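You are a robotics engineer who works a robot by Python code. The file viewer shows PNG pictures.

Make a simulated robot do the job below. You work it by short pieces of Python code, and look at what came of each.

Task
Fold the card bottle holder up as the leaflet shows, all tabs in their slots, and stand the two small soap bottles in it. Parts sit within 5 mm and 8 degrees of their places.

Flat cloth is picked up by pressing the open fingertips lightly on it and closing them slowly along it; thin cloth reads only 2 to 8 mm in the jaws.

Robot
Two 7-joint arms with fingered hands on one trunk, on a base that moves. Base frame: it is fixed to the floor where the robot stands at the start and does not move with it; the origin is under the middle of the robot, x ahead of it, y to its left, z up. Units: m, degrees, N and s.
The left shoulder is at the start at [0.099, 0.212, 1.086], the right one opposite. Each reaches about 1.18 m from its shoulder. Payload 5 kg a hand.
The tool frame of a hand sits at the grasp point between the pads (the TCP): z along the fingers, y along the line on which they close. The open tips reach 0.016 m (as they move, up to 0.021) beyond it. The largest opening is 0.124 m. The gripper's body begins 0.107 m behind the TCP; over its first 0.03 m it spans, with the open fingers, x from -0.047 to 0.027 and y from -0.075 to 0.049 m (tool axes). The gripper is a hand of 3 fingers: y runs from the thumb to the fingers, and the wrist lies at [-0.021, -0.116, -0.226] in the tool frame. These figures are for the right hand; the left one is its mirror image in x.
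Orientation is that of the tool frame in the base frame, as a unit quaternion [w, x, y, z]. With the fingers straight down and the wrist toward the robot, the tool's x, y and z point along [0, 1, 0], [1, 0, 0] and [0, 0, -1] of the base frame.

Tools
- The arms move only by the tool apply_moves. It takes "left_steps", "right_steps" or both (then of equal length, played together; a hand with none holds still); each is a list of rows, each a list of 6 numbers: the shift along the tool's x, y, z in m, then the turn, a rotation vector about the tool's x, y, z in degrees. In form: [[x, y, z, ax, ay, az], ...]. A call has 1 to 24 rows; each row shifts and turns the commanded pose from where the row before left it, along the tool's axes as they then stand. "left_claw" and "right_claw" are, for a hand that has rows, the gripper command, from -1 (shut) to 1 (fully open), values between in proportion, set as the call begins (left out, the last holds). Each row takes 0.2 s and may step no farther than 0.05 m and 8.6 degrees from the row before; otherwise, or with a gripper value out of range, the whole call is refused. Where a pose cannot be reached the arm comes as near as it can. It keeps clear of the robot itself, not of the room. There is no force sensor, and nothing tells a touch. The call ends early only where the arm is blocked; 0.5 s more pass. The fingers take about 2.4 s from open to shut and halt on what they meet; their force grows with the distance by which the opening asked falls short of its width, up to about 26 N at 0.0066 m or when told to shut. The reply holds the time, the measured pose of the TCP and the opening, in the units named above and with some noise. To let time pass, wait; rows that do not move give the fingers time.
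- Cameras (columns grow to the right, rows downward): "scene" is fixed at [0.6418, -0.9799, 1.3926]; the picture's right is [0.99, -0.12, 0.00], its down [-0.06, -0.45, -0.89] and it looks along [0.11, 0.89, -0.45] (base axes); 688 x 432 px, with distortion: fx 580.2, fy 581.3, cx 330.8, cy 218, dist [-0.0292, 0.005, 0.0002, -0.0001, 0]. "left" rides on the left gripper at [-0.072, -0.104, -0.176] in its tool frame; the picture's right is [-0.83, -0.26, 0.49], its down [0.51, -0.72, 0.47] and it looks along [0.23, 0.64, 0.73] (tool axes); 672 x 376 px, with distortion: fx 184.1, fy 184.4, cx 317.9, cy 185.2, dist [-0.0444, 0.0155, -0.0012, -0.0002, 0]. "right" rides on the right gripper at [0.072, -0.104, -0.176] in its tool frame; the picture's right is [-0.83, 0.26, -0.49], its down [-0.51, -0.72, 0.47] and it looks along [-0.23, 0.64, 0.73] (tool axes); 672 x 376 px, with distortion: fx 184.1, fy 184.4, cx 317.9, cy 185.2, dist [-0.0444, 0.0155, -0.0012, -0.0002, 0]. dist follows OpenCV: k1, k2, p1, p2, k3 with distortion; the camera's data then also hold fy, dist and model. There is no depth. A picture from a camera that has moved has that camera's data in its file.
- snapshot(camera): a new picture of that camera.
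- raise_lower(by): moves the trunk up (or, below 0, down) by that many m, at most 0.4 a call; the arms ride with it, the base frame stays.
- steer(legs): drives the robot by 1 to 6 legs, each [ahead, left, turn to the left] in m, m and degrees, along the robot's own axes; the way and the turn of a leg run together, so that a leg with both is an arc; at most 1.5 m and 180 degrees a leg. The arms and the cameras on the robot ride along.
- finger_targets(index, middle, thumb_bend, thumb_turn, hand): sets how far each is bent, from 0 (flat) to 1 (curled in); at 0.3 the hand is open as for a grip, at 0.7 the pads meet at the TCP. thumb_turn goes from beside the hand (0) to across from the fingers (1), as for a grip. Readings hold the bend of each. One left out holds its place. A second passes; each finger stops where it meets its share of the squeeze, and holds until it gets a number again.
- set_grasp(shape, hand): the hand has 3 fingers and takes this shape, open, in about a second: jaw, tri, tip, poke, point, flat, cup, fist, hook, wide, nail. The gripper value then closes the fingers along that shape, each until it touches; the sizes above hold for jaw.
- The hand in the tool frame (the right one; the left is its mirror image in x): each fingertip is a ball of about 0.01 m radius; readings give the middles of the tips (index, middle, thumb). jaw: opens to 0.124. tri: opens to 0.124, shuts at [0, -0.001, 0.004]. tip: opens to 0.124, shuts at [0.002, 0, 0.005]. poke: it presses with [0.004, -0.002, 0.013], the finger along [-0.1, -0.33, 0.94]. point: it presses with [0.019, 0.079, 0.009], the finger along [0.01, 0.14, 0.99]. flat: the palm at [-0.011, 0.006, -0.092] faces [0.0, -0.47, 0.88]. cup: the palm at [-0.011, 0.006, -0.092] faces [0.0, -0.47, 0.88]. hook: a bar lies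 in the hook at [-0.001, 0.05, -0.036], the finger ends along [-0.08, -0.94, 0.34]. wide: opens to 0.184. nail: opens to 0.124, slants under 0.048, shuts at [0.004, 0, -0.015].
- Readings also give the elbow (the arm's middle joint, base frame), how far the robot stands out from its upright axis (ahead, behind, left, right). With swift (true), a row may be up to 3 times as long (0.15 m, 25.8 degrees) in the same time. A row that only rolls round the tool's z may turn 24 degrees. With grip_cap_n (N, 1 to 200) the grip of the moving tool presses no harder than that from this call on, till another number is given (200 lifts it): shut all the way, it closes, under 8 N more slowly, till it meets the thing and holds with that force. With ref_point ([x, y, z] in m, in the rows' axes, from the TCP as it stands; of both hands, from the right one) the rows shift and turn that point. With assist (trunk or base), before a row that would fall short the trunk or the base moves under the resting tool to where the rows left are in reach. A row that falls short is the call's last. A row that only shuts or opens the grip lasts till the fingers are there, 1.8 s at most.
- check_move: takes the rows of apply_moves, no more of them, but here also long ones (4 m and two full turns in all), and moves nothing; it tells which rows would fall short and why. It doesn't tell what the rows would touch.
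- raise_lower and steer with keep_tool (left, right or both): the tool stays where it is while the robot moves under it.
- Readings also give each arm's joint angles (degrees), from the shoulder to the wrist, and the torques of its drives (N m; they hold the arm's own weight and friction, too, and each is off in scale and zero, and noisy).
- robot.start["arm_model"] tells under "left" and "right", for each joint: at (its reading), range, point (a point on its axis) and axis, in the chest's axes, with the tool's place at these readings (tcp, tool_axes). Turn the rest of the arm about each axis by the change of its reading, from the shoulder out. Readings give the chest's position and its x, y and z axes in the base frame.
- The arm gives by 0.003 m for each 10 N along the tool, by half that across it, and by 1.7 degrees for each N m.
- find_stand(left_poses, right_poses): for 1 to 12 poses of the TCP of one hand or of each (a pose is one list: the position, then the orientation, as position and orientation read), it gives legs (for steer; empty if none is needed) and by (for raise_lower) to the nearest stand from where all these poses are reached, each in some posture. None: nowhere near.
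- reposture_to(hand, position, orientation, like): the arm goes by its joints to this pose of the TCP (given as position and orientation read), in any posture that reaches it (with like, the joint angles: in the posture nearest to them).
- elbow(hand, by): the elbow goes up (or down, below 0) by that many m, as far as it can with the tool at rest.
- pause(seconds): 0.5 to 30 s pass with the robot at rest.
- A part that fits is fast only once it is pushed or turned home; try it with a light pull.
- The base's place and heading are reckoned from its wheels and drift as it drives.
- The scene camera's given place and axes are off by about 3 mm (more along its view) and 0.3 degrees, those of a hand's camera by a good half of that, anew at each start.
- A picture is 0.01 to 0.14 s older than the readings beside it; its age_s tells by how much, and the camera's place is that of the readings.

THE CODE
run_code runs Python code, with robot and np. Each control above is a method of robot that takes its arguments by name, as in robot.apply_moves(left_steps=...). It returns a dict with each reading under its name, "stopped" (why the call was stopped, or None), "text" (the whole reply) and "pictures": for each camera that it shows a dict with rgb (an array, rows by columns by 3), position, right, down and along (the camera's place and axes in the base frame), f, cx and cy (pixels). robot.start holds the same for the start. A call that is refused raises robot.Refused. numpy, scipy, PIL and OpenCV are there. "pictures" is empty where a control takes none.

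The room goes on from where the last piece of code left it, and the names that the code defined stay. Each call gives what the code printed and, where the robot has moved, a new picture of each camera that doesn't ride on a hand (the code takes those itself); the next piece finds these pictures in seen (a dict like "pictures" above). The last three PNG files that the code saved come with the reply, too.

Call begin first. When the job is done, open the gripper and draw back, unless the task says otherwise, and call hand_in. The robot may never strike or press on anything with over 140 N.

Request:
begin()

```text
The code runs in /workdir/runs/start0.
t: 0.0
left_position: [0.5821, 0.301, 1.1044]
left_orientation: [0.0, 0.707, 0.707, -0.001]
left_grip_width: 0.1238
left_shape: jaw
left_bend: [0.3, 0.3, 0.3, 0.97]
left_fingertips: [[-0.009, 0.0708, 0.0043], [0.0156, 0.0706, 0.0054], [0.0001, -0.0715, 0.002]]
left_joint angles: [103.8, 59.0, -22.9, 130.1, 75.9, -115.2, 51.2]
left_joint torques: [26.87, 6.07, 11.04, 0.23, -0.75, 1.43, 0.41]
left_elbow: [0.3486, 0.6168, 1.0214]
right_position: [0.6396, -0.609, 1.0254]
right_orientation: [0.0, 0.707, 0.707, 0.0]
right_grip_width: 0.1237
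right_shape: jaw
right_bend: [0.3, 0.3, 0.3, 0.97]
right_fingertips: [[0.0093, 0.0713, 0.0042], [-0.0164, 0.0726, 0.0043], [0.0, -0.0721, 0.0021]]
right_joint angles: [56.0, 74.1, 15.4, 104.9, 74.7, -91.6, 10.2]
right_joint torques: [21.15, 35.55, 15.48, 1.85, -0.21, 1.46, 0.24]
right_elbow: [0.1738, -0.672, 0.9817]
trunk travel left (down, up): [-0.275, 0.288]
robot x, y, heading: [0.0004, 0.0002, 0.1]
stands out: [0.735, 0.297, 0.711, 0.753]
chest position: [0.0827, -0.0006, 1.0979]
chest axes: [[0.8074, 0.0, -0.59], [0.0, 1.0, 0.0], [0.59, 0.0, 0.8074]]
at 0 s; pictures: scene
```

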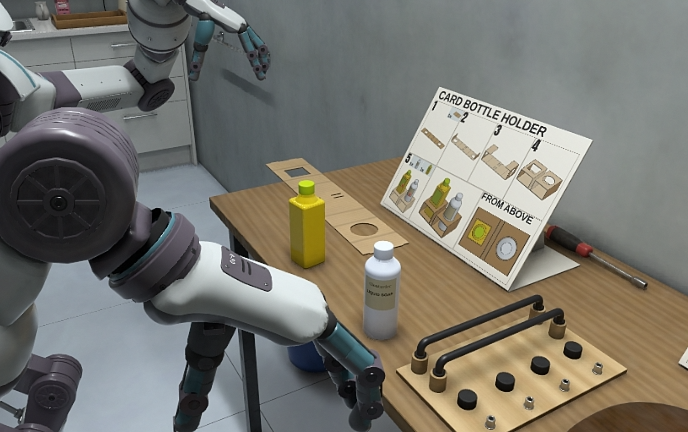

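```python
from PIL import Image
import cv2, json
print(robot.start.keys())
print(robot.start['arm_model'])
def save(p,name,scale=1,crop=None):
    im=Image.fromarray(p['rgb'])
    if crop: im=im.crop(crop)
    if scale!=1: im=im.resize((int(im.width*scale),int(im.height*scale)),Image.LANCZOS)
    im.save(name)
s=robot.snapshot(camera='scene'); print(s.keys())
ps=s['pictures']['scene']; print({k:v for k,v in ps.items() if k!='rgb'})
save(ps,'a.png',5,(370,75,605,300))
l=robot.snapshot(camera='left')['pictures']['left']; save(l,'l.png',2)
r=robot.snapshot(camera='right')['pictures']['right']; save(r,'r.png',2)
print({k:v for k,v in l.items() if k!='rgb'})
```

```text
dict_keys(['stopped', 'text', 't', 'left_position', 'left_orientation', 'left_grip_width', 'left_shape', 'left_bend', 'left_fingertips', 'left_joint angles', 'left_joint torques', 'left_elbow', 'right_position', 'right_orientation', 'right_grip_width', 'right_shape', 'right_bend', 'right_fingertips', 'right_joint angles', 'right_joint torques', 'right_elbow', 'trunk travel left (down, up)', 'robot x, y, heading', 'stands out', 'chest position', 'chest axes', 'pictures', 'arm_model'])
{'left': {'at': [103.77, 59.02, -22.87, 130.06, 75.86, -115.17, 51.2], 'range': [[-66.0, 170.0], [-23.0, 147.0], [-147.0, 147.0], [2.0, 144.0], [-164.0, 164.0], [-115.0, 115.0], [-172.0, 172.0]], 'point': [[0.02, 0.1279, 0.0], [0.02, 0.2117, 0.0], [0.0917, 0.3348, 0.0176], [0.2629, 0.6147, 0.0936], [0.2449, 0.534, 0.2137], [0.1722, 0.3224, 0.4139], [0.2249, 0.3224, 0.3979]], 'axis': [[0.0, -1.0, 0.0], [-0.238, 0.0, 0.9713], [-0.4999, -0.8574, -0.1225], [0.8598, -0.4742, -0.1895], [0.2419, 0.7049, -0.6668], [-0.226, -0.6273, -0.7452], [-0.9569, -0.0002, 0.2904]], 'slides': [False, False, False, False, False, False, False], 'tcp':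 [0.3987, 0.301, 0.3], 'tool_axes': [[-0.0005, 1.0, -0.0008], [0.8078, 0.0008, 0.5894], [0.5894, -0.0004, -0.8078]]}, 'right': {'at': [56.03, 74.1, 15.4, 104.86, 74.73, -91.64, 10.16], 'range': [[-66.0, 170.0], [-23.0, 147.0], [-147.0, 147.0], [2.0, 144.0], [-164.0, 164.0], [-115.0, 115.0], [-172.0, 172.0]], 'point': [[0.02, -0.128, 0.0], [0.02, -0.2117, 0.0], [0.0526, -0.3498, -0.022], [0.1404, -0.6745, -0.0394], [0.1877, -0.6836, 0.0982], [0.2651, -0.6306, 0.3835], [0.3177, -0.6306, 0.3676]], 'axis': [[0.0, -1.0, 0.0], [-0.5587, 0.0, -0.8294], [0.2272, -0.9617, -0.1531], [-0.9174, -0.2641, 0.2978], [0.2576, 0.1764, 0.95], [0.0512, -0.9843, 0.1689], [0.9571, 0.0001, -0.2897]], 'slides': [False, False, False, False, False, False, False], 'tcp': [0.4916, -0.6092, 0.2698], 'tool_axes': [[-0.0001, 1.0, 0.0], [0.8074, 0.0, 0.59], [0.59, 0.0, -0.8074]]}}
dict_keys(['stopped', 'text', 'taken', 'pictures'])
{'position': array([ 0.6418, -0.9799,  1.3926]), 'right': array([ 0.9922, -0.1249,  0.    ]), 'down': array([-0.0565, -0.4486, -0.8919]), 'along': array([ 0.1114,  0.885 , -0.4521]), 'f': 580.2, 'cx': 330.8, 'cy': 218.0, 'fy': 581.3, 'dist': array([-0.0292,  0.005 ,  0.0002, -0.0001,  0.    ]), 'model': 'radial', 'age_s': 0.096}
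{'position': array([0.4781, 0.2292, 1.2828]), 'right': array([-0.2611, -0.8312, -0.4909]), 'down': array([-0.7228,  0.5054, -0.4712]), 'along': array([ 0.6398,  0.2318, -0.7328]), 'f': 184.1, 'cx': 317.9, 'cy': 185.2, 'fy': 184.4, 'dist': array([-0.0444,  0.0155, -0.0012, -0.0002,  0.    ]), 'model': 'radial', 'age_s': 0.107}
at 0 s; pictures: a.png, l.png, r.png
```

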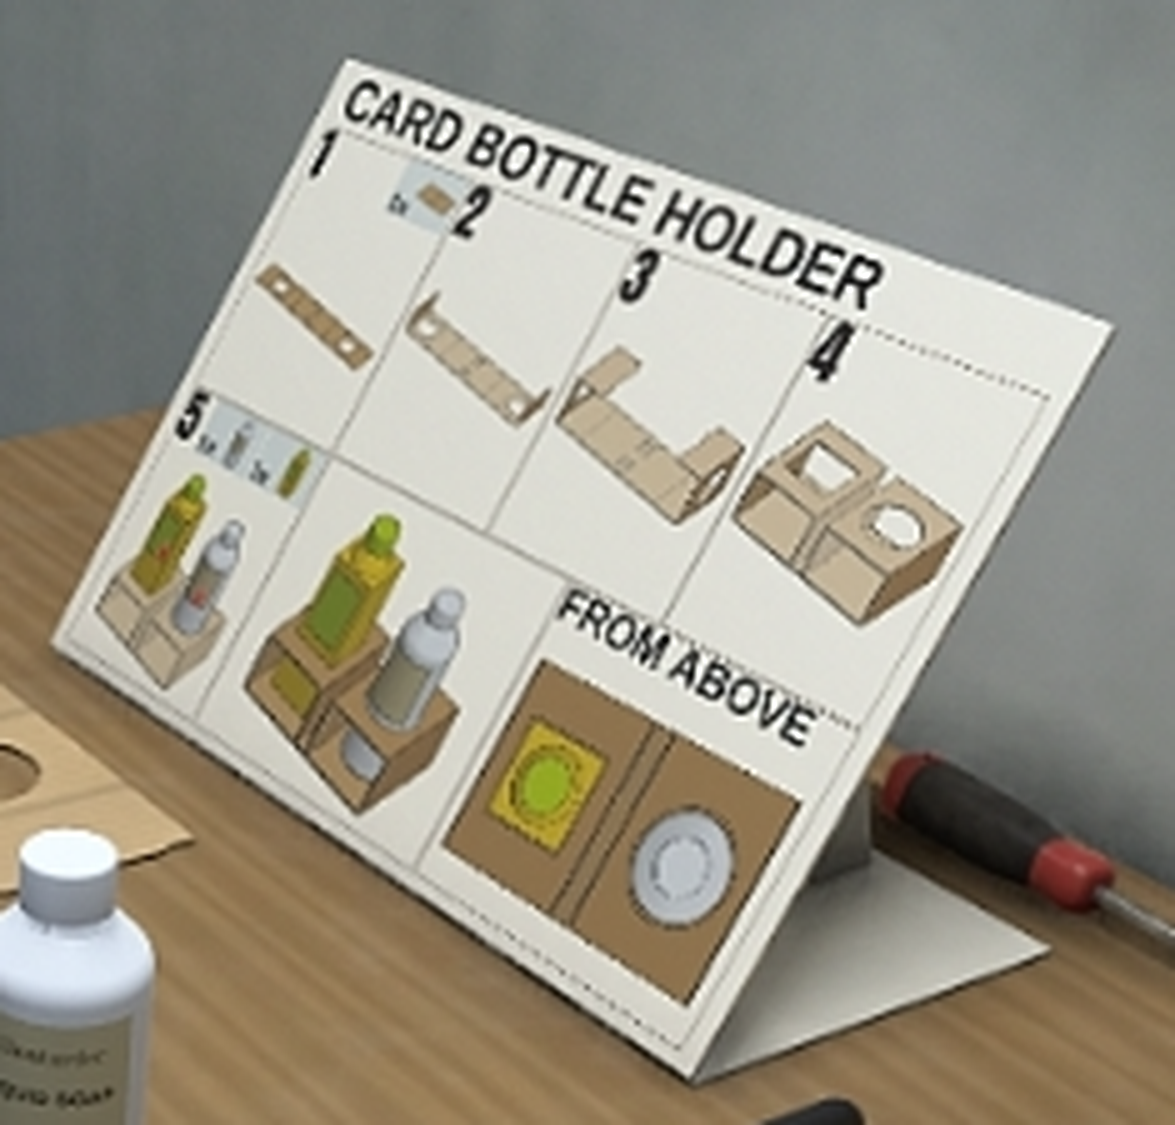

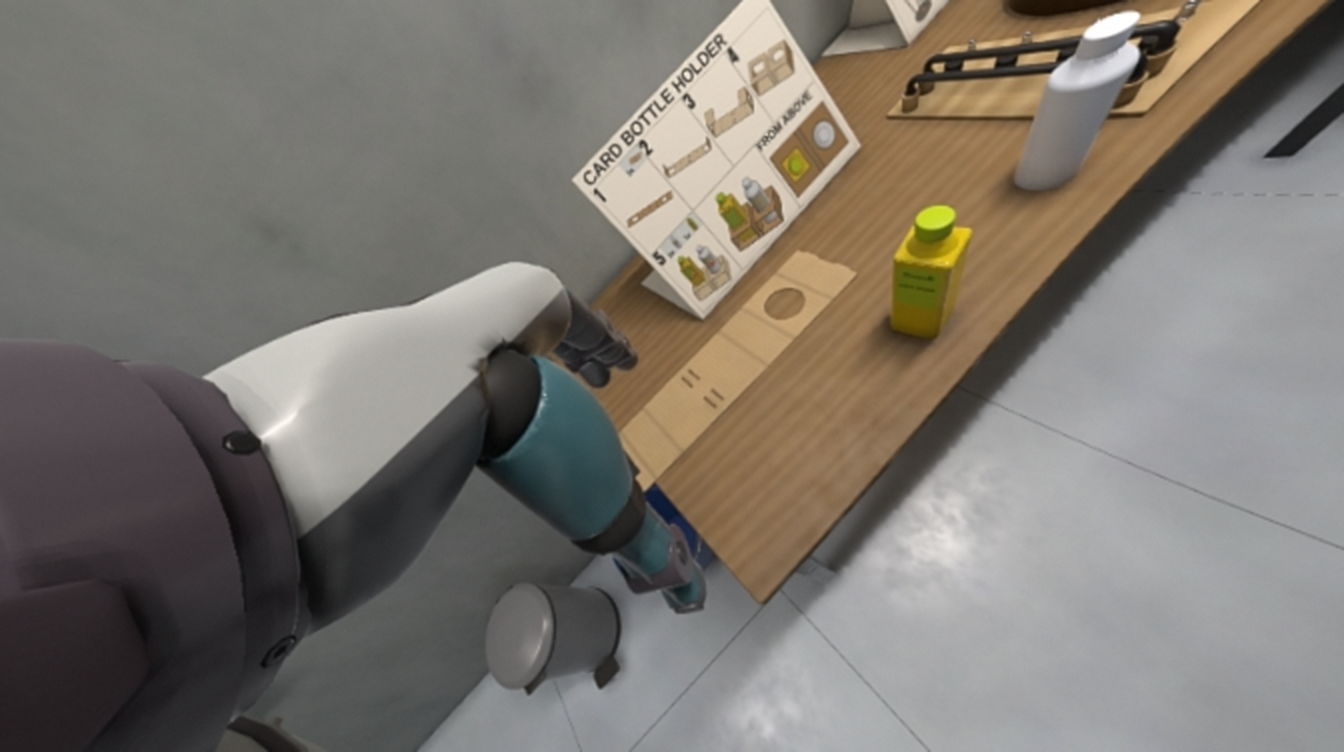

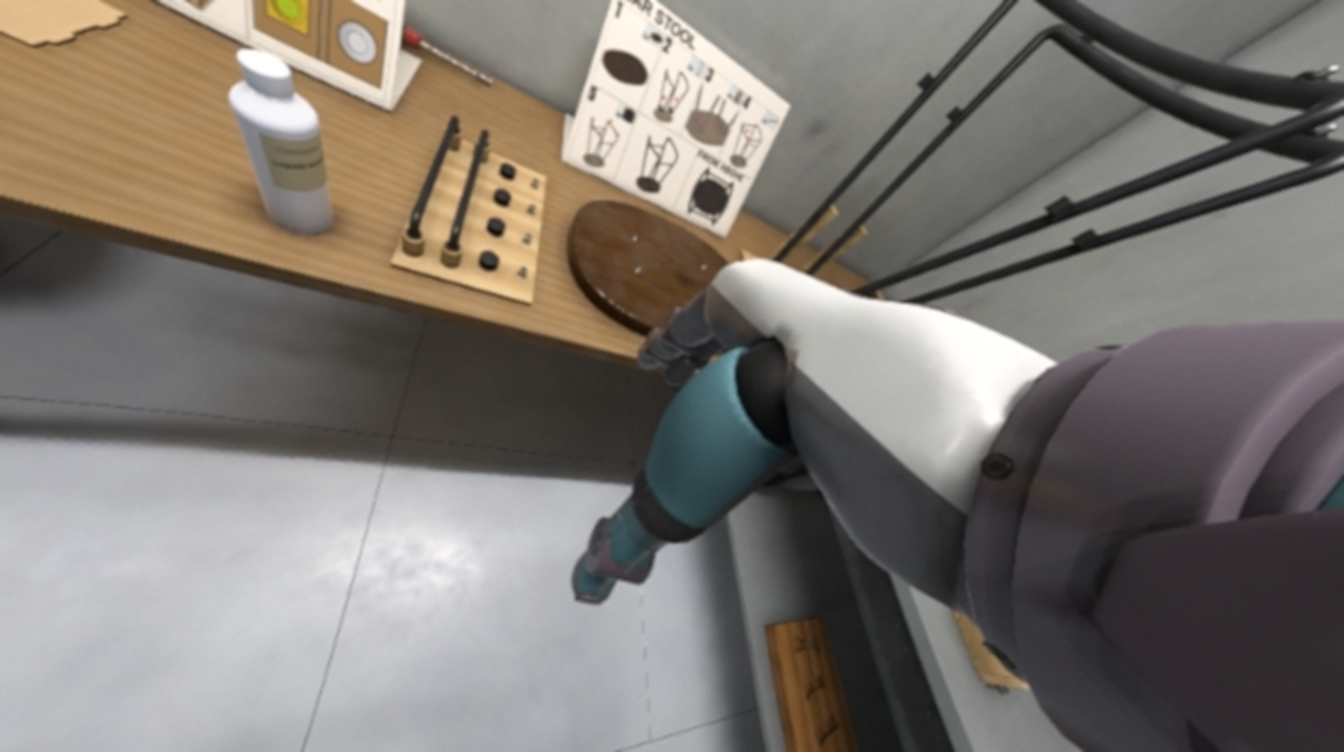

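```python
from scipy.spatial.transform import Rotation as Rot
def K_of(p): return np.array([[p['f'],0,p['cx']],[0,p.get('fy',p['f']),p['cy']],[0,0,1.]])
def Rc(p):
    M=np.array([p['right'],p['down'],p['along']]).T
    U,S,Vt=np.linalg.svd(M); return U@Vt
def ray(p,uv):
    x=cv2.undistortPointsIter(np.array([[uv]],float),K_of(p),np.array(p['dist'],float),None,None,(cv2.TERM_CRITERIA_COUNT|cv2.TERM_CRITERIA_EPS,100,1e-10))[0,0]
    d=Rc(p)@np.array([x[0],x[1],1.]); return d/np.linalg.norm(d)
def onz(p,uv,z):
    d=ray(p,uv); o=np.array(p['position']); return o+d*(z-o[2])/d[2]
def proj(p,P):
    P=np.atleast_2d(np.array(P,float))
    Q=(P-np.array(p['position']))@Rc(p)
    uv,_=cv2.projectPoints(Q,np.zeros(3),np.zeros(3),K_of(p),np.array(p['dist'],float))
    return uv[:,0]
def tri(obs):
    A=np.zeros((3,3));b=np.zeros(3)
    for p,uv in obs:
        d=ray(p,uv);M=np.eye(3)-np.outer(d,d);A+=M;b+=M@np.array(p['position'])
    X=np.linalg.solve(A,b)
    return X,[np.round(proj(p,X)[0]-np.array(uv),1) for p,uv in obs]
def crop(p,name,box,scale,grid=20):
    from PIL import ImageDraw
    im=Image.fromarray(p['rgb']).crop(box); im=im.resize((int(im.width*scale),int(im.height*scale)),Image.BICUBIC)
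    d=ImageDraw.Draw(im)
    if grid:
        for u in range((box[0]//grid+1)*grid,box[2],grid):
            x=(u+0.5-box[0])*scale; d.line([(x,0),(x,8)],fill=(255,0,0)); d.text((x+2,8),str(u),fill=(255,0,0))
        for v in range((box[1]//grid+1)*grid,box[3],grid):
            y=(v+0.5-box[1])*scale; d.line([(0,y),(8,y)],fill=(255,0,0)); d.text((10,y-5),str(v),fill=(255,0,0))
    im.save(name)
np.set_printoptions(precision=4,suppress=True,linewidth=160)
crop(ps,'a.png',(200,140,440,300),5)
crop(l,'l.png',(290,90,500,310),5)
```

```text
at 0 s; pictures: a.png, l.png
```

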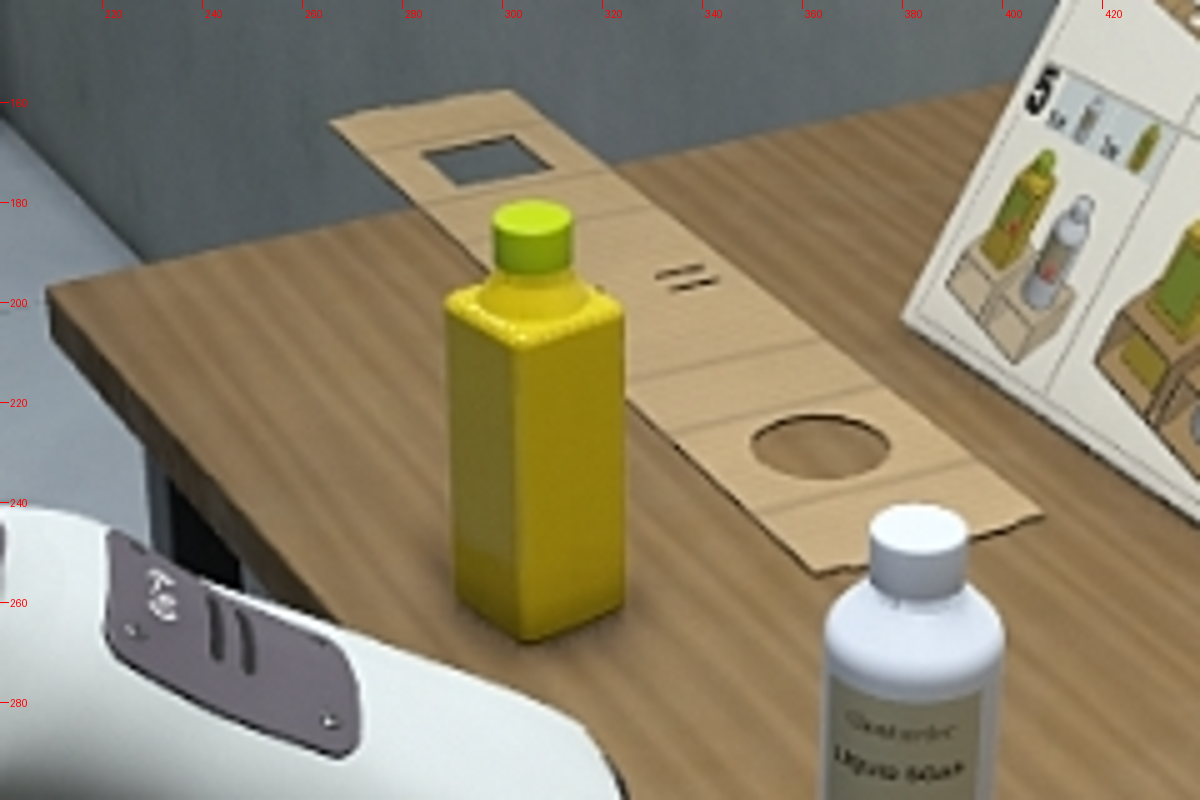

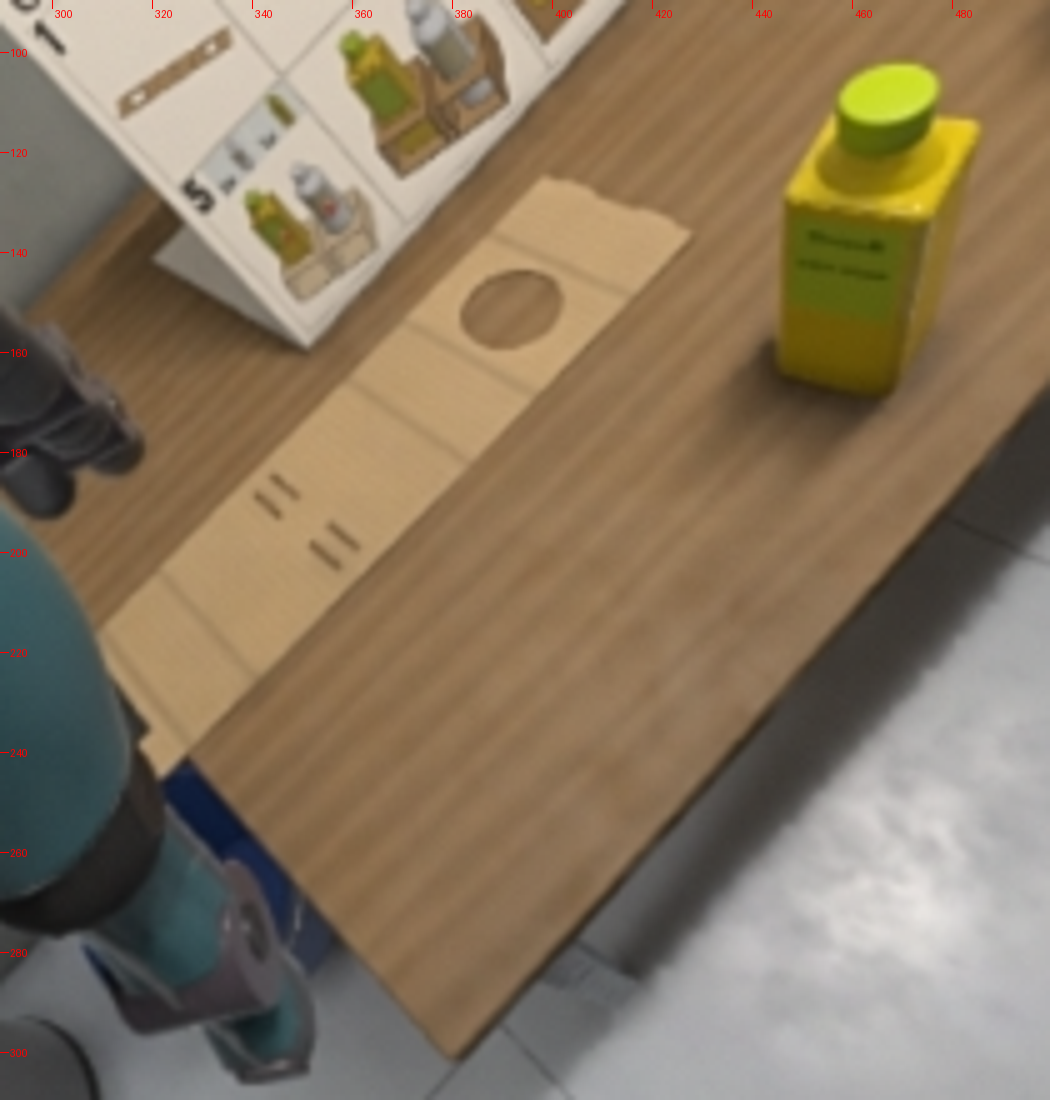

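```python
def cs(x,y): return (200+x/5-.5,140+y/5-.5)
def cl(x,y): return (290+x/5-.5,90+y/5-.5)
for n,a,b in [('near',cs(815,574),cl(691,234)),('far',cs(1044,516),cl(546,177)),('tab corner',cs(47,288),cl(457,1058)),('circle',cs(821,446),cl(512,310)),('ycap',cs(533,217),cl(888,92)),('leaflet',cs(902,320),cl(305,349))]:
    print(n,tri([(ps,a),(l,b)]))
```

```text
near (array([0.8336, 0.0123, 0.802 ]), [array([ 1.3, -1. ]), array([0.8, 0.8])])
far (array([0.9353, 0.0456, 0.8027]), [array([ 0.9, -0.8]), array([0.5, 0.6])])
tab corner (array([0.5093, 0.3357, 0.7972]), [array([ 1.1, -0.2]), array([0.7, 1.2])])
circle (array([0.8537, 0.1168, 0.8033]), [array([ 0.8, -0.7]), array([0.5, 0.6])])
ycap (array([0.7213, 0.0023, 0.9675]), [array([ 1. , -0.7]), array([0.9, 0.8])])
leaflet (array([0.9146, 0.237 , 0.8045]), [array([ 1. , -1.1]), array([0.7, 0.8])])
at 0 s; pictures: none, as the robot has not moved
```

```python
def ortho(p,name,x0,x1,y0,y1,z,res=0.001,grid=0.05):
    # picture: up = +x, left = +y
    from PIL import ImageDraw
    xs=np.arange(x1,x0,-res); ys=np.arange(y1,y0,-res)
    Y,X=np.meshgrid(ys,xs)
    P=np.stack([X.ravel(),Y.ravel(),np.full(X.size,z)],1)
    Q=(P-np.array(p['position']))@Rc(p)
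    x=Q[:,0]/Q[:,2];y=Q[:,1]/Q[:,2];k1,k2,p1,p2,k3=p['dist'];r2=x*x+y*y
    f=1+k1*r2+k2*r2*r2
    u=(x*f+2*p1*x*y+p2*(r2+2*x*x))*p['f']+p['cx'];v=(y*f+p1*(r2+2*y*y)+2*p2*x*y)*p['fy']+p['cy']
    u[Q[:,2]<=0]=-10
    im=cv2.remap(p['rgb'],u.reshape(X.shape).astype(np.float32),v.reshape(X.shape).astype(np.float32),cv2.INTER_CUBIC)
    im=Image.fromarray(im);d=ImageDraw.Draw(im)
    if grid:
      for gx in np.arange(np.ceil(x0/grid)*grid,x1,grid):
        for gy in np.arange(np.ceil(y0/grid)*grid,y1,grid):
            a=(y1-gy)/res;b=(x1-gx)/res
            d.line([(a-3,b),(a+3,b)],fill=(255,0,0));d.line([(a,b-3),(a,b+3)],fill=(255,0,0))
        d.text((0,(x1-gx)/res-5),'%.2f'%gx,fill=(255,0,0))
      for gy in np.arange(np.ceil(y0/grid)*grid,y1,grid): d.text(((y1-gy)/res-10,0),'%.2f'%gy,fill=(255,0,0))
    if name: im.save(name)
    return im
ortho(ps,'a.png',0.45,1.15,-0.45,0.7,0.802)
ortho(l,'l.png',0.45,1.15,-0.45,0.7,0.802)
```

```text
at 0 s; pictures: a.png, l.png
```

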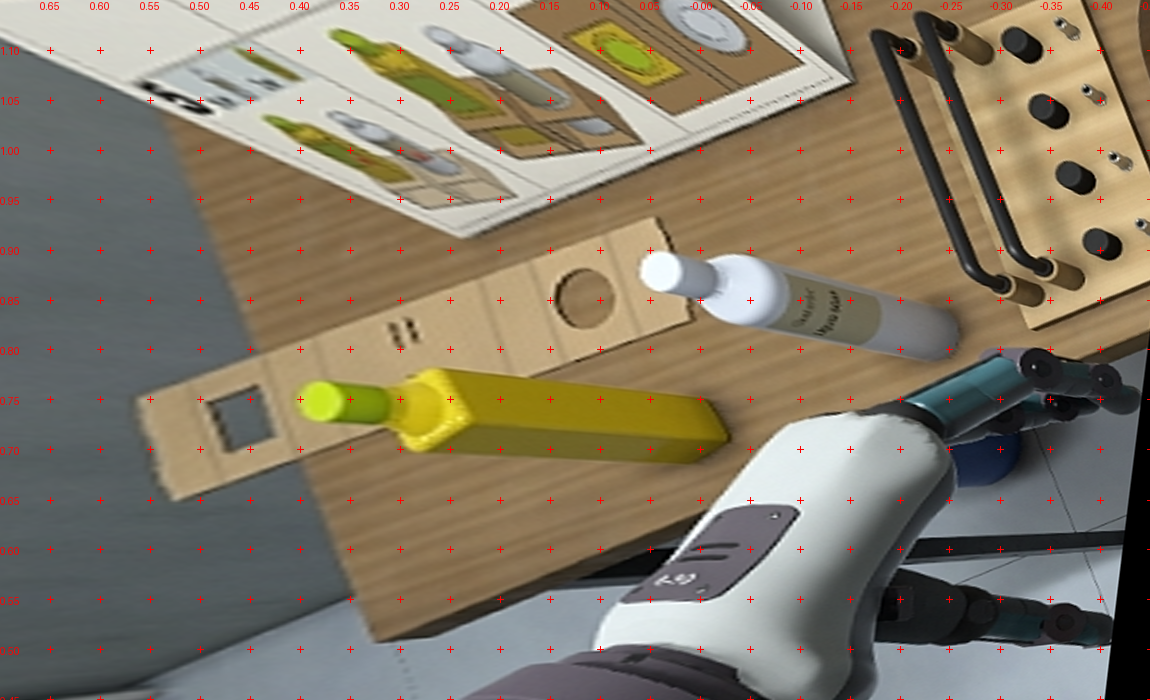

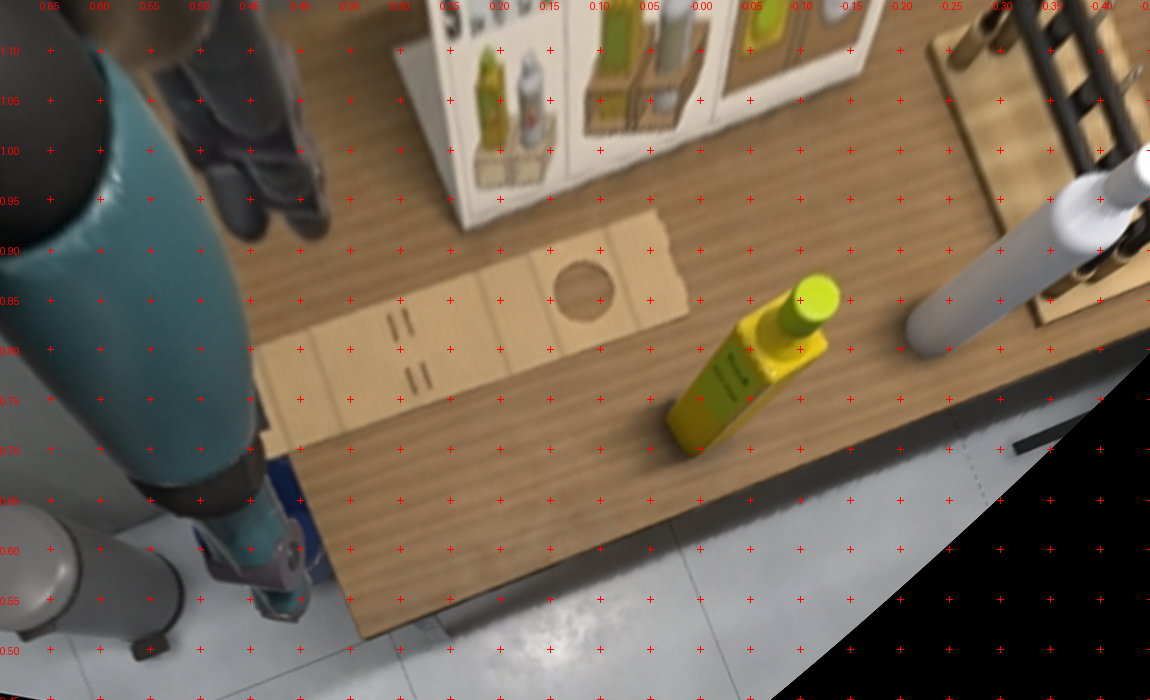

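```python
from scipy.spatial.transform import Slerp
S={'last':robot.start}
def q2R(q): return Rot.from_quat([q[1],q[2],q[3],q[0]]).as_matrix()
def R2q(R):
    q=Rot.from_matrix(R).as_quat(); return [float(q[3]),float(q[0]),float(q[1]),float(q[2])]
def meas(h,r=None):
    r=r or S['last']; return np.array(r[h+'_position'],float),q2R(r[h+'_orientation'])
CMD={h:meas(h) for h in('left','right')}
def upd(r,sync=()):
    S['last']=r
    for h in sync: CMD[h]=meas(h)
    if r.get('stopped'): print('STOPPED:',r['stopped'])
    return r
def interp(p0,R0,p1,R1,step=0.03,ang=7.,n=None):
    rv=Rot.from_matrix(R0.T@R1).as_rotvec()
    if n is None: n=max(1,int(np.ceil(max(np.linalg.norm(p1-p0)/step,np.degrees(np.linalg.norm(rv))/ang))))
    return [(p0+(p1-p0)*i/n,R0@Rot.from_rotvec(rv*i/n).as_matrix()) for i in range(1,n+1)]
def rows_of(start,poses):
    p,R=start;rows=[]
    for p1,R1 in poses:
        rows.append([float(x) for x in list(R.T@(p1-p))+list(np.degrees(Rot.from_matrix(R.T@R1).as_rotvec()))]);p,R=p1,R1
    return rows
def play(left=None,right=None,**kw):
    P={h:list(x) for h,x in(('left',left),('right',right)) if x}
    n=max(len(x) for x in P.values())
    for h in P: P[h]+= [P[h][-1]]*(n-len(P[h]))
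    for i in range(0,n,24):
        a={h+'_steps':rows_of(CMD[h],P[h][i:i+24]) for h in P}
        r=robot.apply_moves(**a,**kw)
        for h in P: CMD[h]=P[h][i:i+24][-1]
        upd(r)
        if r.get('stopped'):
            print(r['text'][:600])
            for h in P: CMD[h]=meas(h)
            return r
    return r
def err(h):
    p,R=meas(h);return np.round((p-CMD[h][0])*1000,1),round(float(np.degrees(Rot.from_matrix(R.T@CMD[h][1]).magnitude())),1)
def go(h,p=None,R=None,step=0.03,ang=7.,claw=None,**kw):
    p0,R0=CMD[h]
    p=p0 if p is None else np.array(p,float);R=R0 if R is None else R
    if claw is not None: kw[h+'_claw']=claw
    return play(**{h:interp(p0,R0,p,R,step,ang)},**kw)
def snap(c): return robot.snapshot(camera=c)['pictures'][c]
r=go('right',[0.55,-0.45,1.15])
print(r['text']); print(err('right'))
```

```text
t: 2.3
left_position: [0.582, 0.3013, 1.1042]
left_orientation: [0.0, 0.707, 0.708, -0.002]
left_grip_width: 0.1238
left_shape: jaw
left_bend: [0.3, 0.3, 0.3, 0.97]
left_fingertips: [[-0.009, 0.0708, 0.0043], [0.0156, 0.0706, 0.0054], [0.0001, -0.0715, 0.002]]
left_joint angles: [104.0, 59.0, -22.9, 130.0, 75.9, -115.3, 51.2]
left_joint torques: [27.13, 7.09, 11.01, -0.57, -0.74, 1.55, 0.28]
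left_elbow: [0.3523, 0.6108, 1.0186]
right_position: [0.5494, -0.448, 1.1508]
right_orientation: [0.001, 0.707, 0.707, 0.0]
right_grip_width: 0.1236
right_shape: jaw
right_bend: [0.3, 0.3, 0.3, 0.97]
right_fingertips: [[0.0093, 0.0713, 0.0042], [-0.0164, 0.0726, 0.0043], [0.0, -0.0721, 0.0021]]
right_joint angles: [94.6, 79.1, -10.9, 121.7, 86.7, -104.5, 34.3]
right_joint torques: [19.79, 15.97, 12.17, -4.98, -0.62, 1.14, 0.15]
right_elbow: [0.1987, -0.6768, 1.0652]
right joints allow a turn about the tool's z of: [30.0, -110.0]
trunk travel left (down, up): [-0.275, 0.288]
robot x, y, heading: [0.0003, 0.0003, 0.1]
stands out: [0.677, 0.297, 0.711, 0.768]
chest position: [0.0819, 0.0017, 1.0969]
chest axes: [[0.8068, -0.0001, -0.5908], [0.0, 1.0, -0.0001], [0.5908, 0.0001, 0.8068]]
(array([-0.6,  2. ,  0.8]), 0.1)
at 2 s; pictures: scene
```

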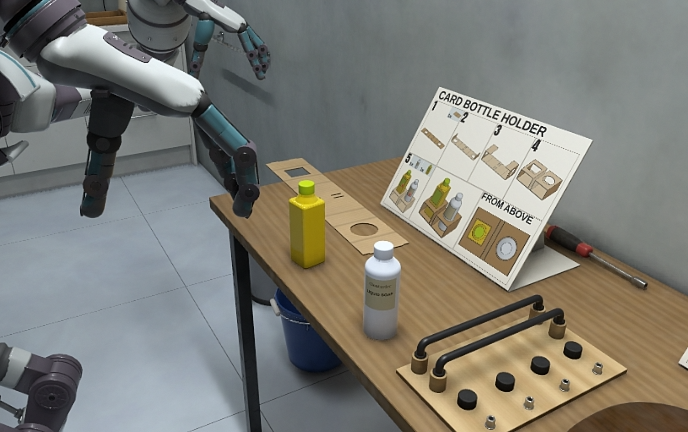

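```python
from scipy.optimize import least_squares
AM=robot.start['arm_model']
def chest(r=None):
    r=r or S['last']; M=np.array(r['chest axes']).T; U,_,Vt=np.linalg.svd(M); return np.array(r['chest position']),U@Vt
def fk(h,q,ch=None,full=False):
    m=AM[h];R=np.eye(3);t=np.zeros(3);pts=[];axs=[]
    for i in range(7):
        a=np.array(m['axis'][i]);a=a/np.linalg.norm(a);pt=np.array(m['point'][i])
        pts.append(R@pt+t);axs.append(R@a)
        Ri=cv2.Rodrigues(a*np.radians(q[i]-m['at'][i]))[0]
        t=R@(pt-Ri@pt)+t;R=R@Ri
    c,C=ch or chest()
    M=np.array(m['tool_axes']).T;U,_,Vt=np.linalg.svd(M);M=U@Vt
    p=C@(R@np.array(m['tcp'])+t)+c;RR=C@R@M
    if full: return p,RR,np.array([C@x+c for x in pts]),np.array([C@x for x in axs])
    return p,RR
def ik(h,p,R,q0=None,ch=None,iters=80,center=0.02):
    rg=np.array(AM[h]['range']);q=np.array(S['last'][h+'_joint angles'] if q0 is None else q0,float);ch=ch or chest()
    mid=rg.mean(1);half=(rg[:,1]-rg[:,0])/2
    for it in range(iters):
        pp,RR,pts,axs=fk(h,q,ch,True)
        e=np.r_[p-pp,0.3*cv2.Rodrigues(R@RR.T)[0].ravel()]
        if np.linalg.norm(e)<1e-4 and it>5: break
        J=np.r_[np.cross(axs,pp-pts).T,0.3*axs.T]
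        free=np.ones(7,bool)
        for k in range(3):
            Jf=J*free
            Ji=Jf.T@np.linalg.inv(Jf@Jf.T+1e-4*np.eye(6))
            g=-center*((q-mid)/half)**5*free*5
            dq=np.degrees(Ji@e+(np.eye(7)-Ji@Jf)@g)
            m=np.abs(dq).max()
            if m>15:dq*=15/m
            bad=((q+dq<rg[:,0])&(q<=rg[:,0]+1e-6))|((q+dq>rg[:,1])&(q>=rg[:,1]-1e-6))
            if not (bad&free).any():break
            free&=~bad
        q=np.clip(q+dq*free,rg[:,0],rg[:,1])
    pp,RR=fk(h,q,ch)
    return q,np.linalg.norm(p-pp),np.degrees(Rot.from_matrix(R@RR.T).magnitude())
print(fk('right',S['last']['right_joint angles']),meas('right'))
for h in ('left','right'):
    p,R,pts,axs=fk(h,S['last'][h+'_joint angles'],full=True)
    print(h,(pts-p)@R, axs@R)
```

```text
(array([ 0.5484, -0.4458,  1.1505]), array([[ 0.0016,  1.    ,  0.0015],
       [ 1.    , -0.0016, -0.0025],
       [-0.0025,  0.0015, -1.    ]])) (array([ 0.5494, -0.448 ,  1.1508]), array([[ 0.    ,  1.    ,  0.0014],
       [ 1.    ,  0.    , -0.0014],
       [-0.0014,  0.0014, -1.    ]]))
left [[-0.1727 -0.4829  0.0201]
 [-0.0889 -0.4827  0.0201]
 [ 0.0341 -0.4141  0.048 ]
 [ 0.3136 -0.2303  0.0872]
 [ 0.2329 -0.1744 -0.0206]
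 [ 0.0214 -0.1158 -0.2255]
 [ 0.0214 -0.0827 -0.1815]] [[-1.     -0.0017 -0.0004]
 [-0.0003  0.3776 -0.926 ]
 [-0.8563 -0.4783 -0.1948]
 [-0.4756  0.5835  0.6583]
 [ 0.7046 -0.1953  0.6822]
 [-0.6266 -0.6224  0.469 ]
 [ 0.     -0.6018 -0.7986]]
right [[ 0.319  -0.451   0.0639]
 [ 0.2353 -0.4509  0.0641]
 [ 0.0944 -0.4276  0.0787]
 [-0.2331 -0.349   0.0862]
 [-0.1853 -0.2624 -0.0208]
 [-0.0214 -0.1158 -0.2254]
 [-0.0214 -0.0827 -0.1816]] [[-1.      0.0016  0.0024]
 [ 0.0012 -0.5254  0.8508]
 [-0.9815  0.1624  0.1018]
 [-0.1884 -0.7208 -0.6671]
 [ 0.5456  0.488  -0.6813]
 [-0.8261  0.4501 -0.3392]
 [ 0.0001  0.6019  0.7986]]
at 2 s; pictures: none, as the robot has not moved
```

```python
def Rz(a): return Rot.from_euler('z',a,degrees=True).as_matrix()
def Rax(ax,a): ax=np.array(ax,float);return Rot.from_rotvec(ax/np.linalg.norm(ax)*np.radians(a)).as_matrix()
RD=np.array([[0,1,0],[1,0,0],[0,0,-1.]]).T
print(ik('left',np.array([0.80,0.42,0.88]),Rz(20)@RD))
r=go('left',[0.75,0.42,1.05],Rz(20)@RD)
r=go('left',[0.80,0.42,0.88])
print(r['left_joint angles'],err('left'))
l1=snap('left');save(l1,'l.png',2)
ortho(l1,'a.png',0.6,1.0,-0.05,0.6,0.802,0.0005)
```

```text
(array([ 87.0484,  57.3156, -35.021 , 105.3943,  45.1754, -90.6015,  48.3133]), np.float64(1.5437774287081365e-05), np.float64(0.001891577443696206))
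[94.0, 61.7, -46.0, 105.5, 49.2, -86.1, 52.5] (array([-0.1, -1.9,  0.9]), 0.1)
at 6 s; pictures: scene, l.png, a.png
```

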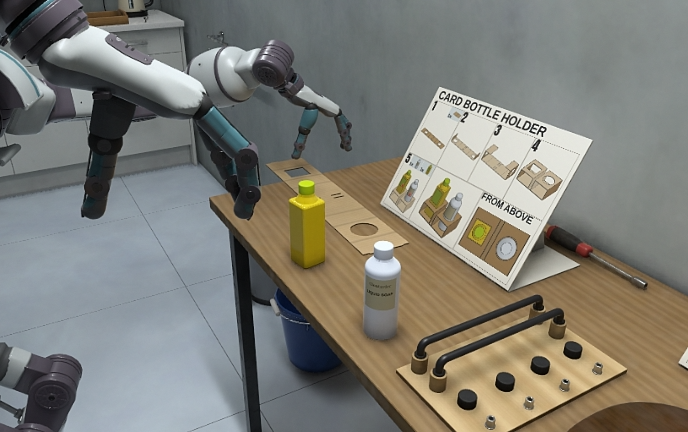

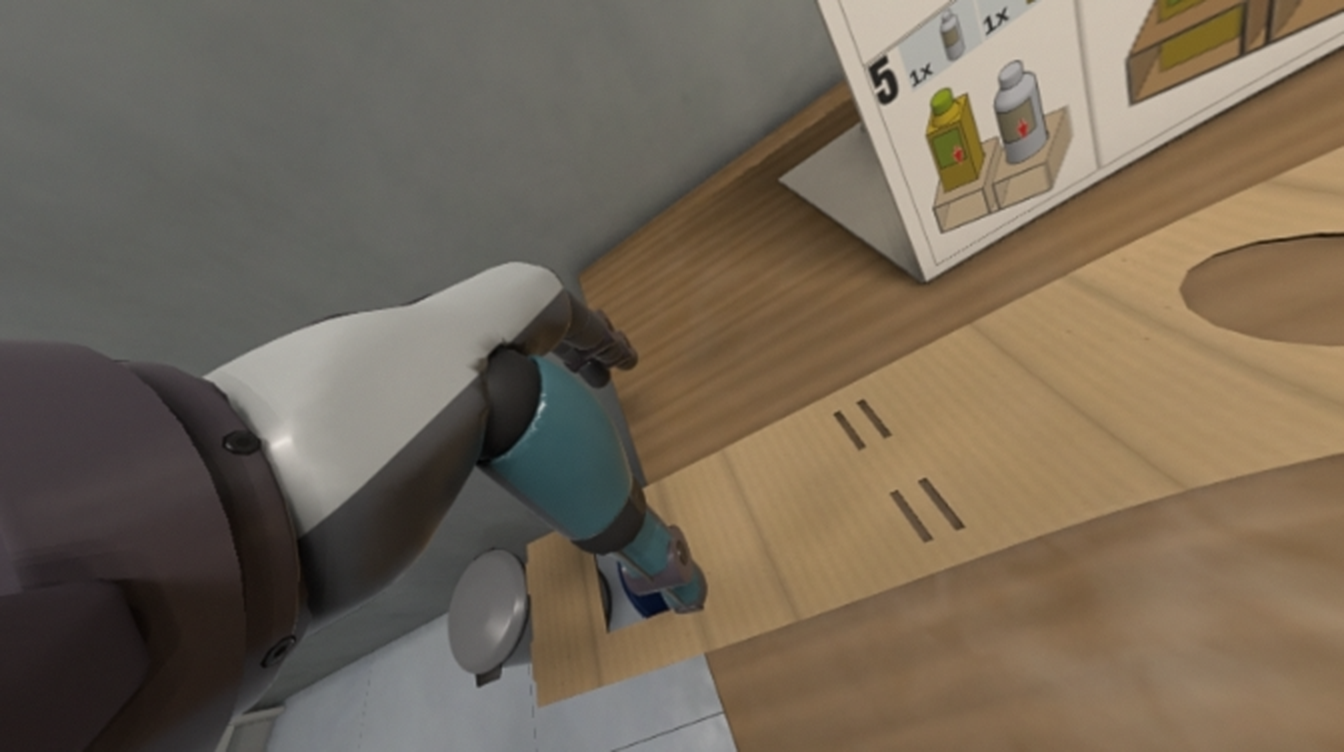

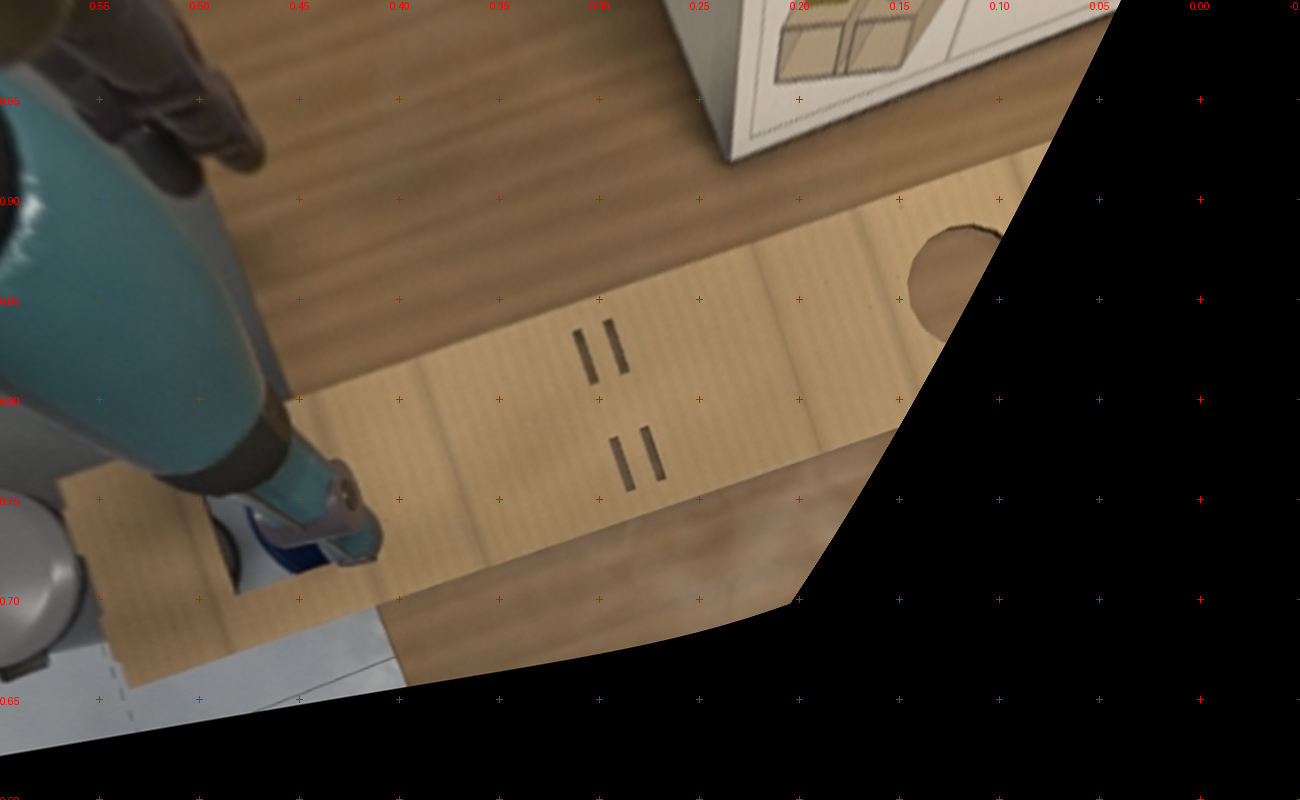

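```python
r=go('left',[0.80,0.30,0.93],Rz(-10)@RD)
r=go('left',[0.85,0.20,0.93],Rz(-15)@RD)
print(r['left_joint angles'],err('left'))
l2=snap('left');save(l2,'l.png',2)
ortho(l2,'a.png',0.65,1.0,-0.1,0.45,0.802,0.0005)
```

```text
[104.4, 43.6, -50.4, 99.4, 58.3, -83.8, 29.1] (array([ 0.8, -0.8,  0.5]), 0.3)
at 9 s; pictures: scene, l.png, a.png
```

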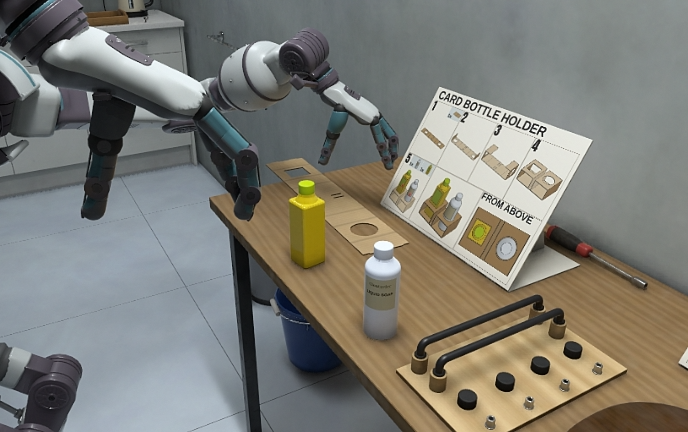

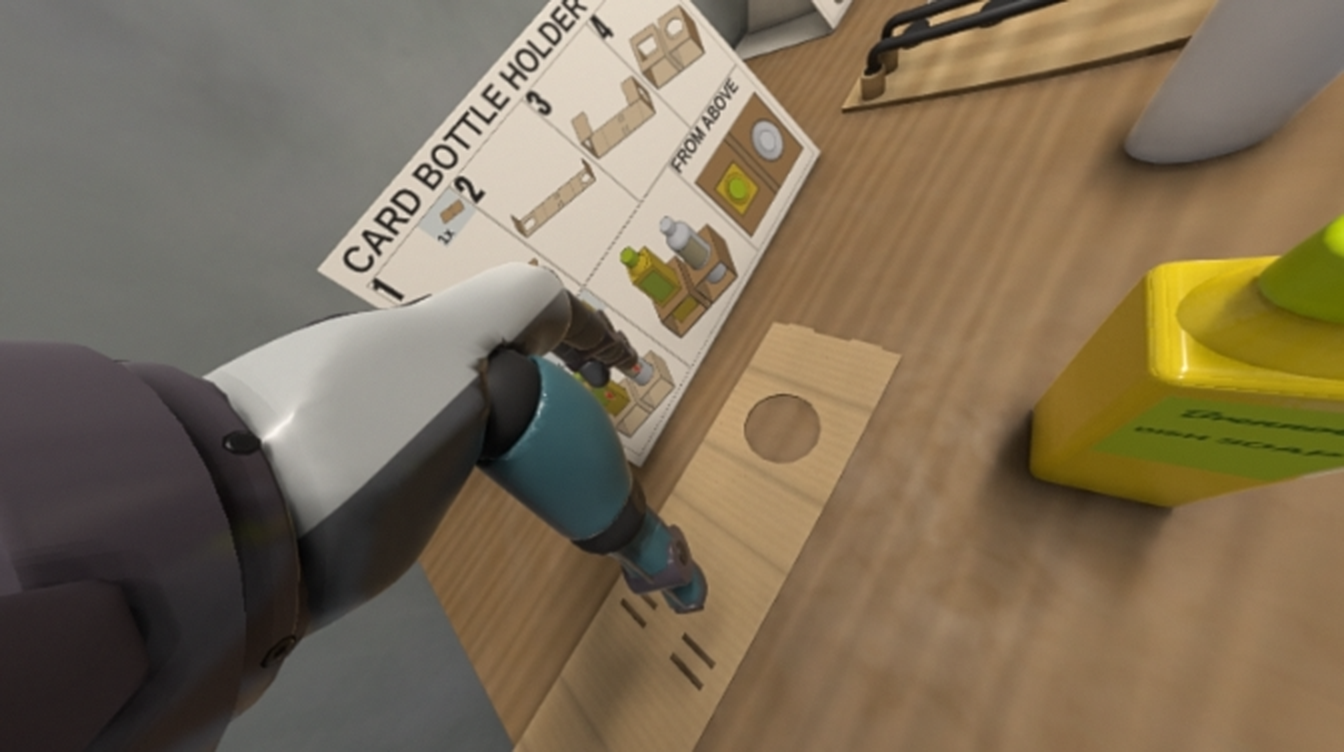

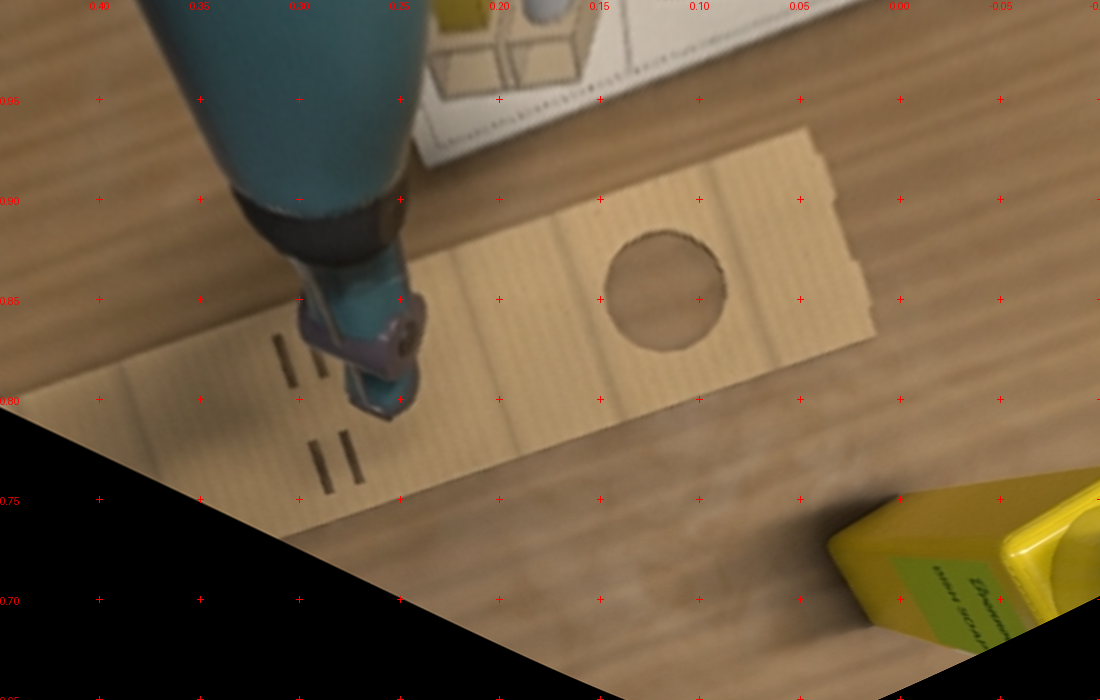

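```python
def snapavg(c,n=6):
    ps_=[snap(c) for i in range(n)];p=dict(ps_[0]);p['rgb']=np.mean([x['rgb'] for x in ps_],0).round().astype(np.uint8)
    for k in('position','right','down','along'):p[k]=np.mean([x[k] for x in ps_],0)
    return p
def planeview(p,name,O,ex,ey,W,H,res):
    a,b=np.meshgrid(np.arange(0,W,res),np.arange(0,H,res))
    P=O+a.ravel()[:,None]*ex+b.ravel()[:,None]*ey
    Q=(P-np.array(p['position']))@Rc(p)
    x=Q[:,0]/Q[:,2];y=Q[:,1]/Q[:,2];k1,k2,p1,p2,k3=p['dist'];r2=x*x+y*y
    f=1+k1*r2+k2*r2*r2
    u=(x*f+2*p1*x*y+p2*(r2+2*x*x))*p['f']+p['cx'];v=(y*f+p1*(r2+2*y*y)+2*p2*x*y)*p['fy']+p['cy']
    u[Q[:,2]<=0]=-10
    im=cv2.remap(p['rgb'],u.reshape(a.shape).astype(np.float32),v.reshape(a.shape).astype(np.float32),cv2.INTER_LANCZOS4)
    if name: Image.fromarray(im).save(name)
    return im
def ca(x,y): return (370+x/5-.5,75+y/5-.5)
TL=tri([(ps,ca(348,58)),(l2,(318/2-.25,270/2-.25))]);print(TL)
BL=tri([(ps,ca(52,647)),(l1,(927/2-.25,280/2-.25))]);print(BL)
BR=tri([(ps,ca(695,1080)),(l2,(820/2-.25,152/2-.25))]);print(BR)
TL,BL,BR=TL[0],BL[0],BR[0]
ex=(BR-BL)/np.linalg.norm(BR-BL);ey=(BL-TL)/np.linalg.norm(BL-TL);print(np.linalg.norm(BR-BL),np.linalg.norm(BL-TL),ex,ey)
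r=go('left',[0.84,0.20,1.06],Rz(-15)@Rax([0,1,0],-25)@RD)
l3=snapavg('left');save(l3,'l.png',2)
planeview(l3,'a.png',TL,ex,ey,0.43,0.3,0.0003)
planeview(snapavg('scene'),'b.png',TL,ex,ey,0.43,0.3,0.0003);
```

```text
(array([1.0499, 0.2889, 1.064 ]), [array([-0. ,  0.2]), array([-0.4, -0.2])])
(array([0.9145, 0.2348, 0.8041]), [array([ 1.2, -0.9]), array([0.9, 2.4])])
(array([ 1.0681, -0.1558,  0.8045]), [array([-0.2,  0.2]), array([-0.2, -0.1])])
0.41968358503057174 0.29797705219297443 [ 0.3659 -0.9306  0.001 ] [-0.4543 -0.1814 -0.8722]
at 10 s; pictures: scene, l.png, a.png, b.png
```

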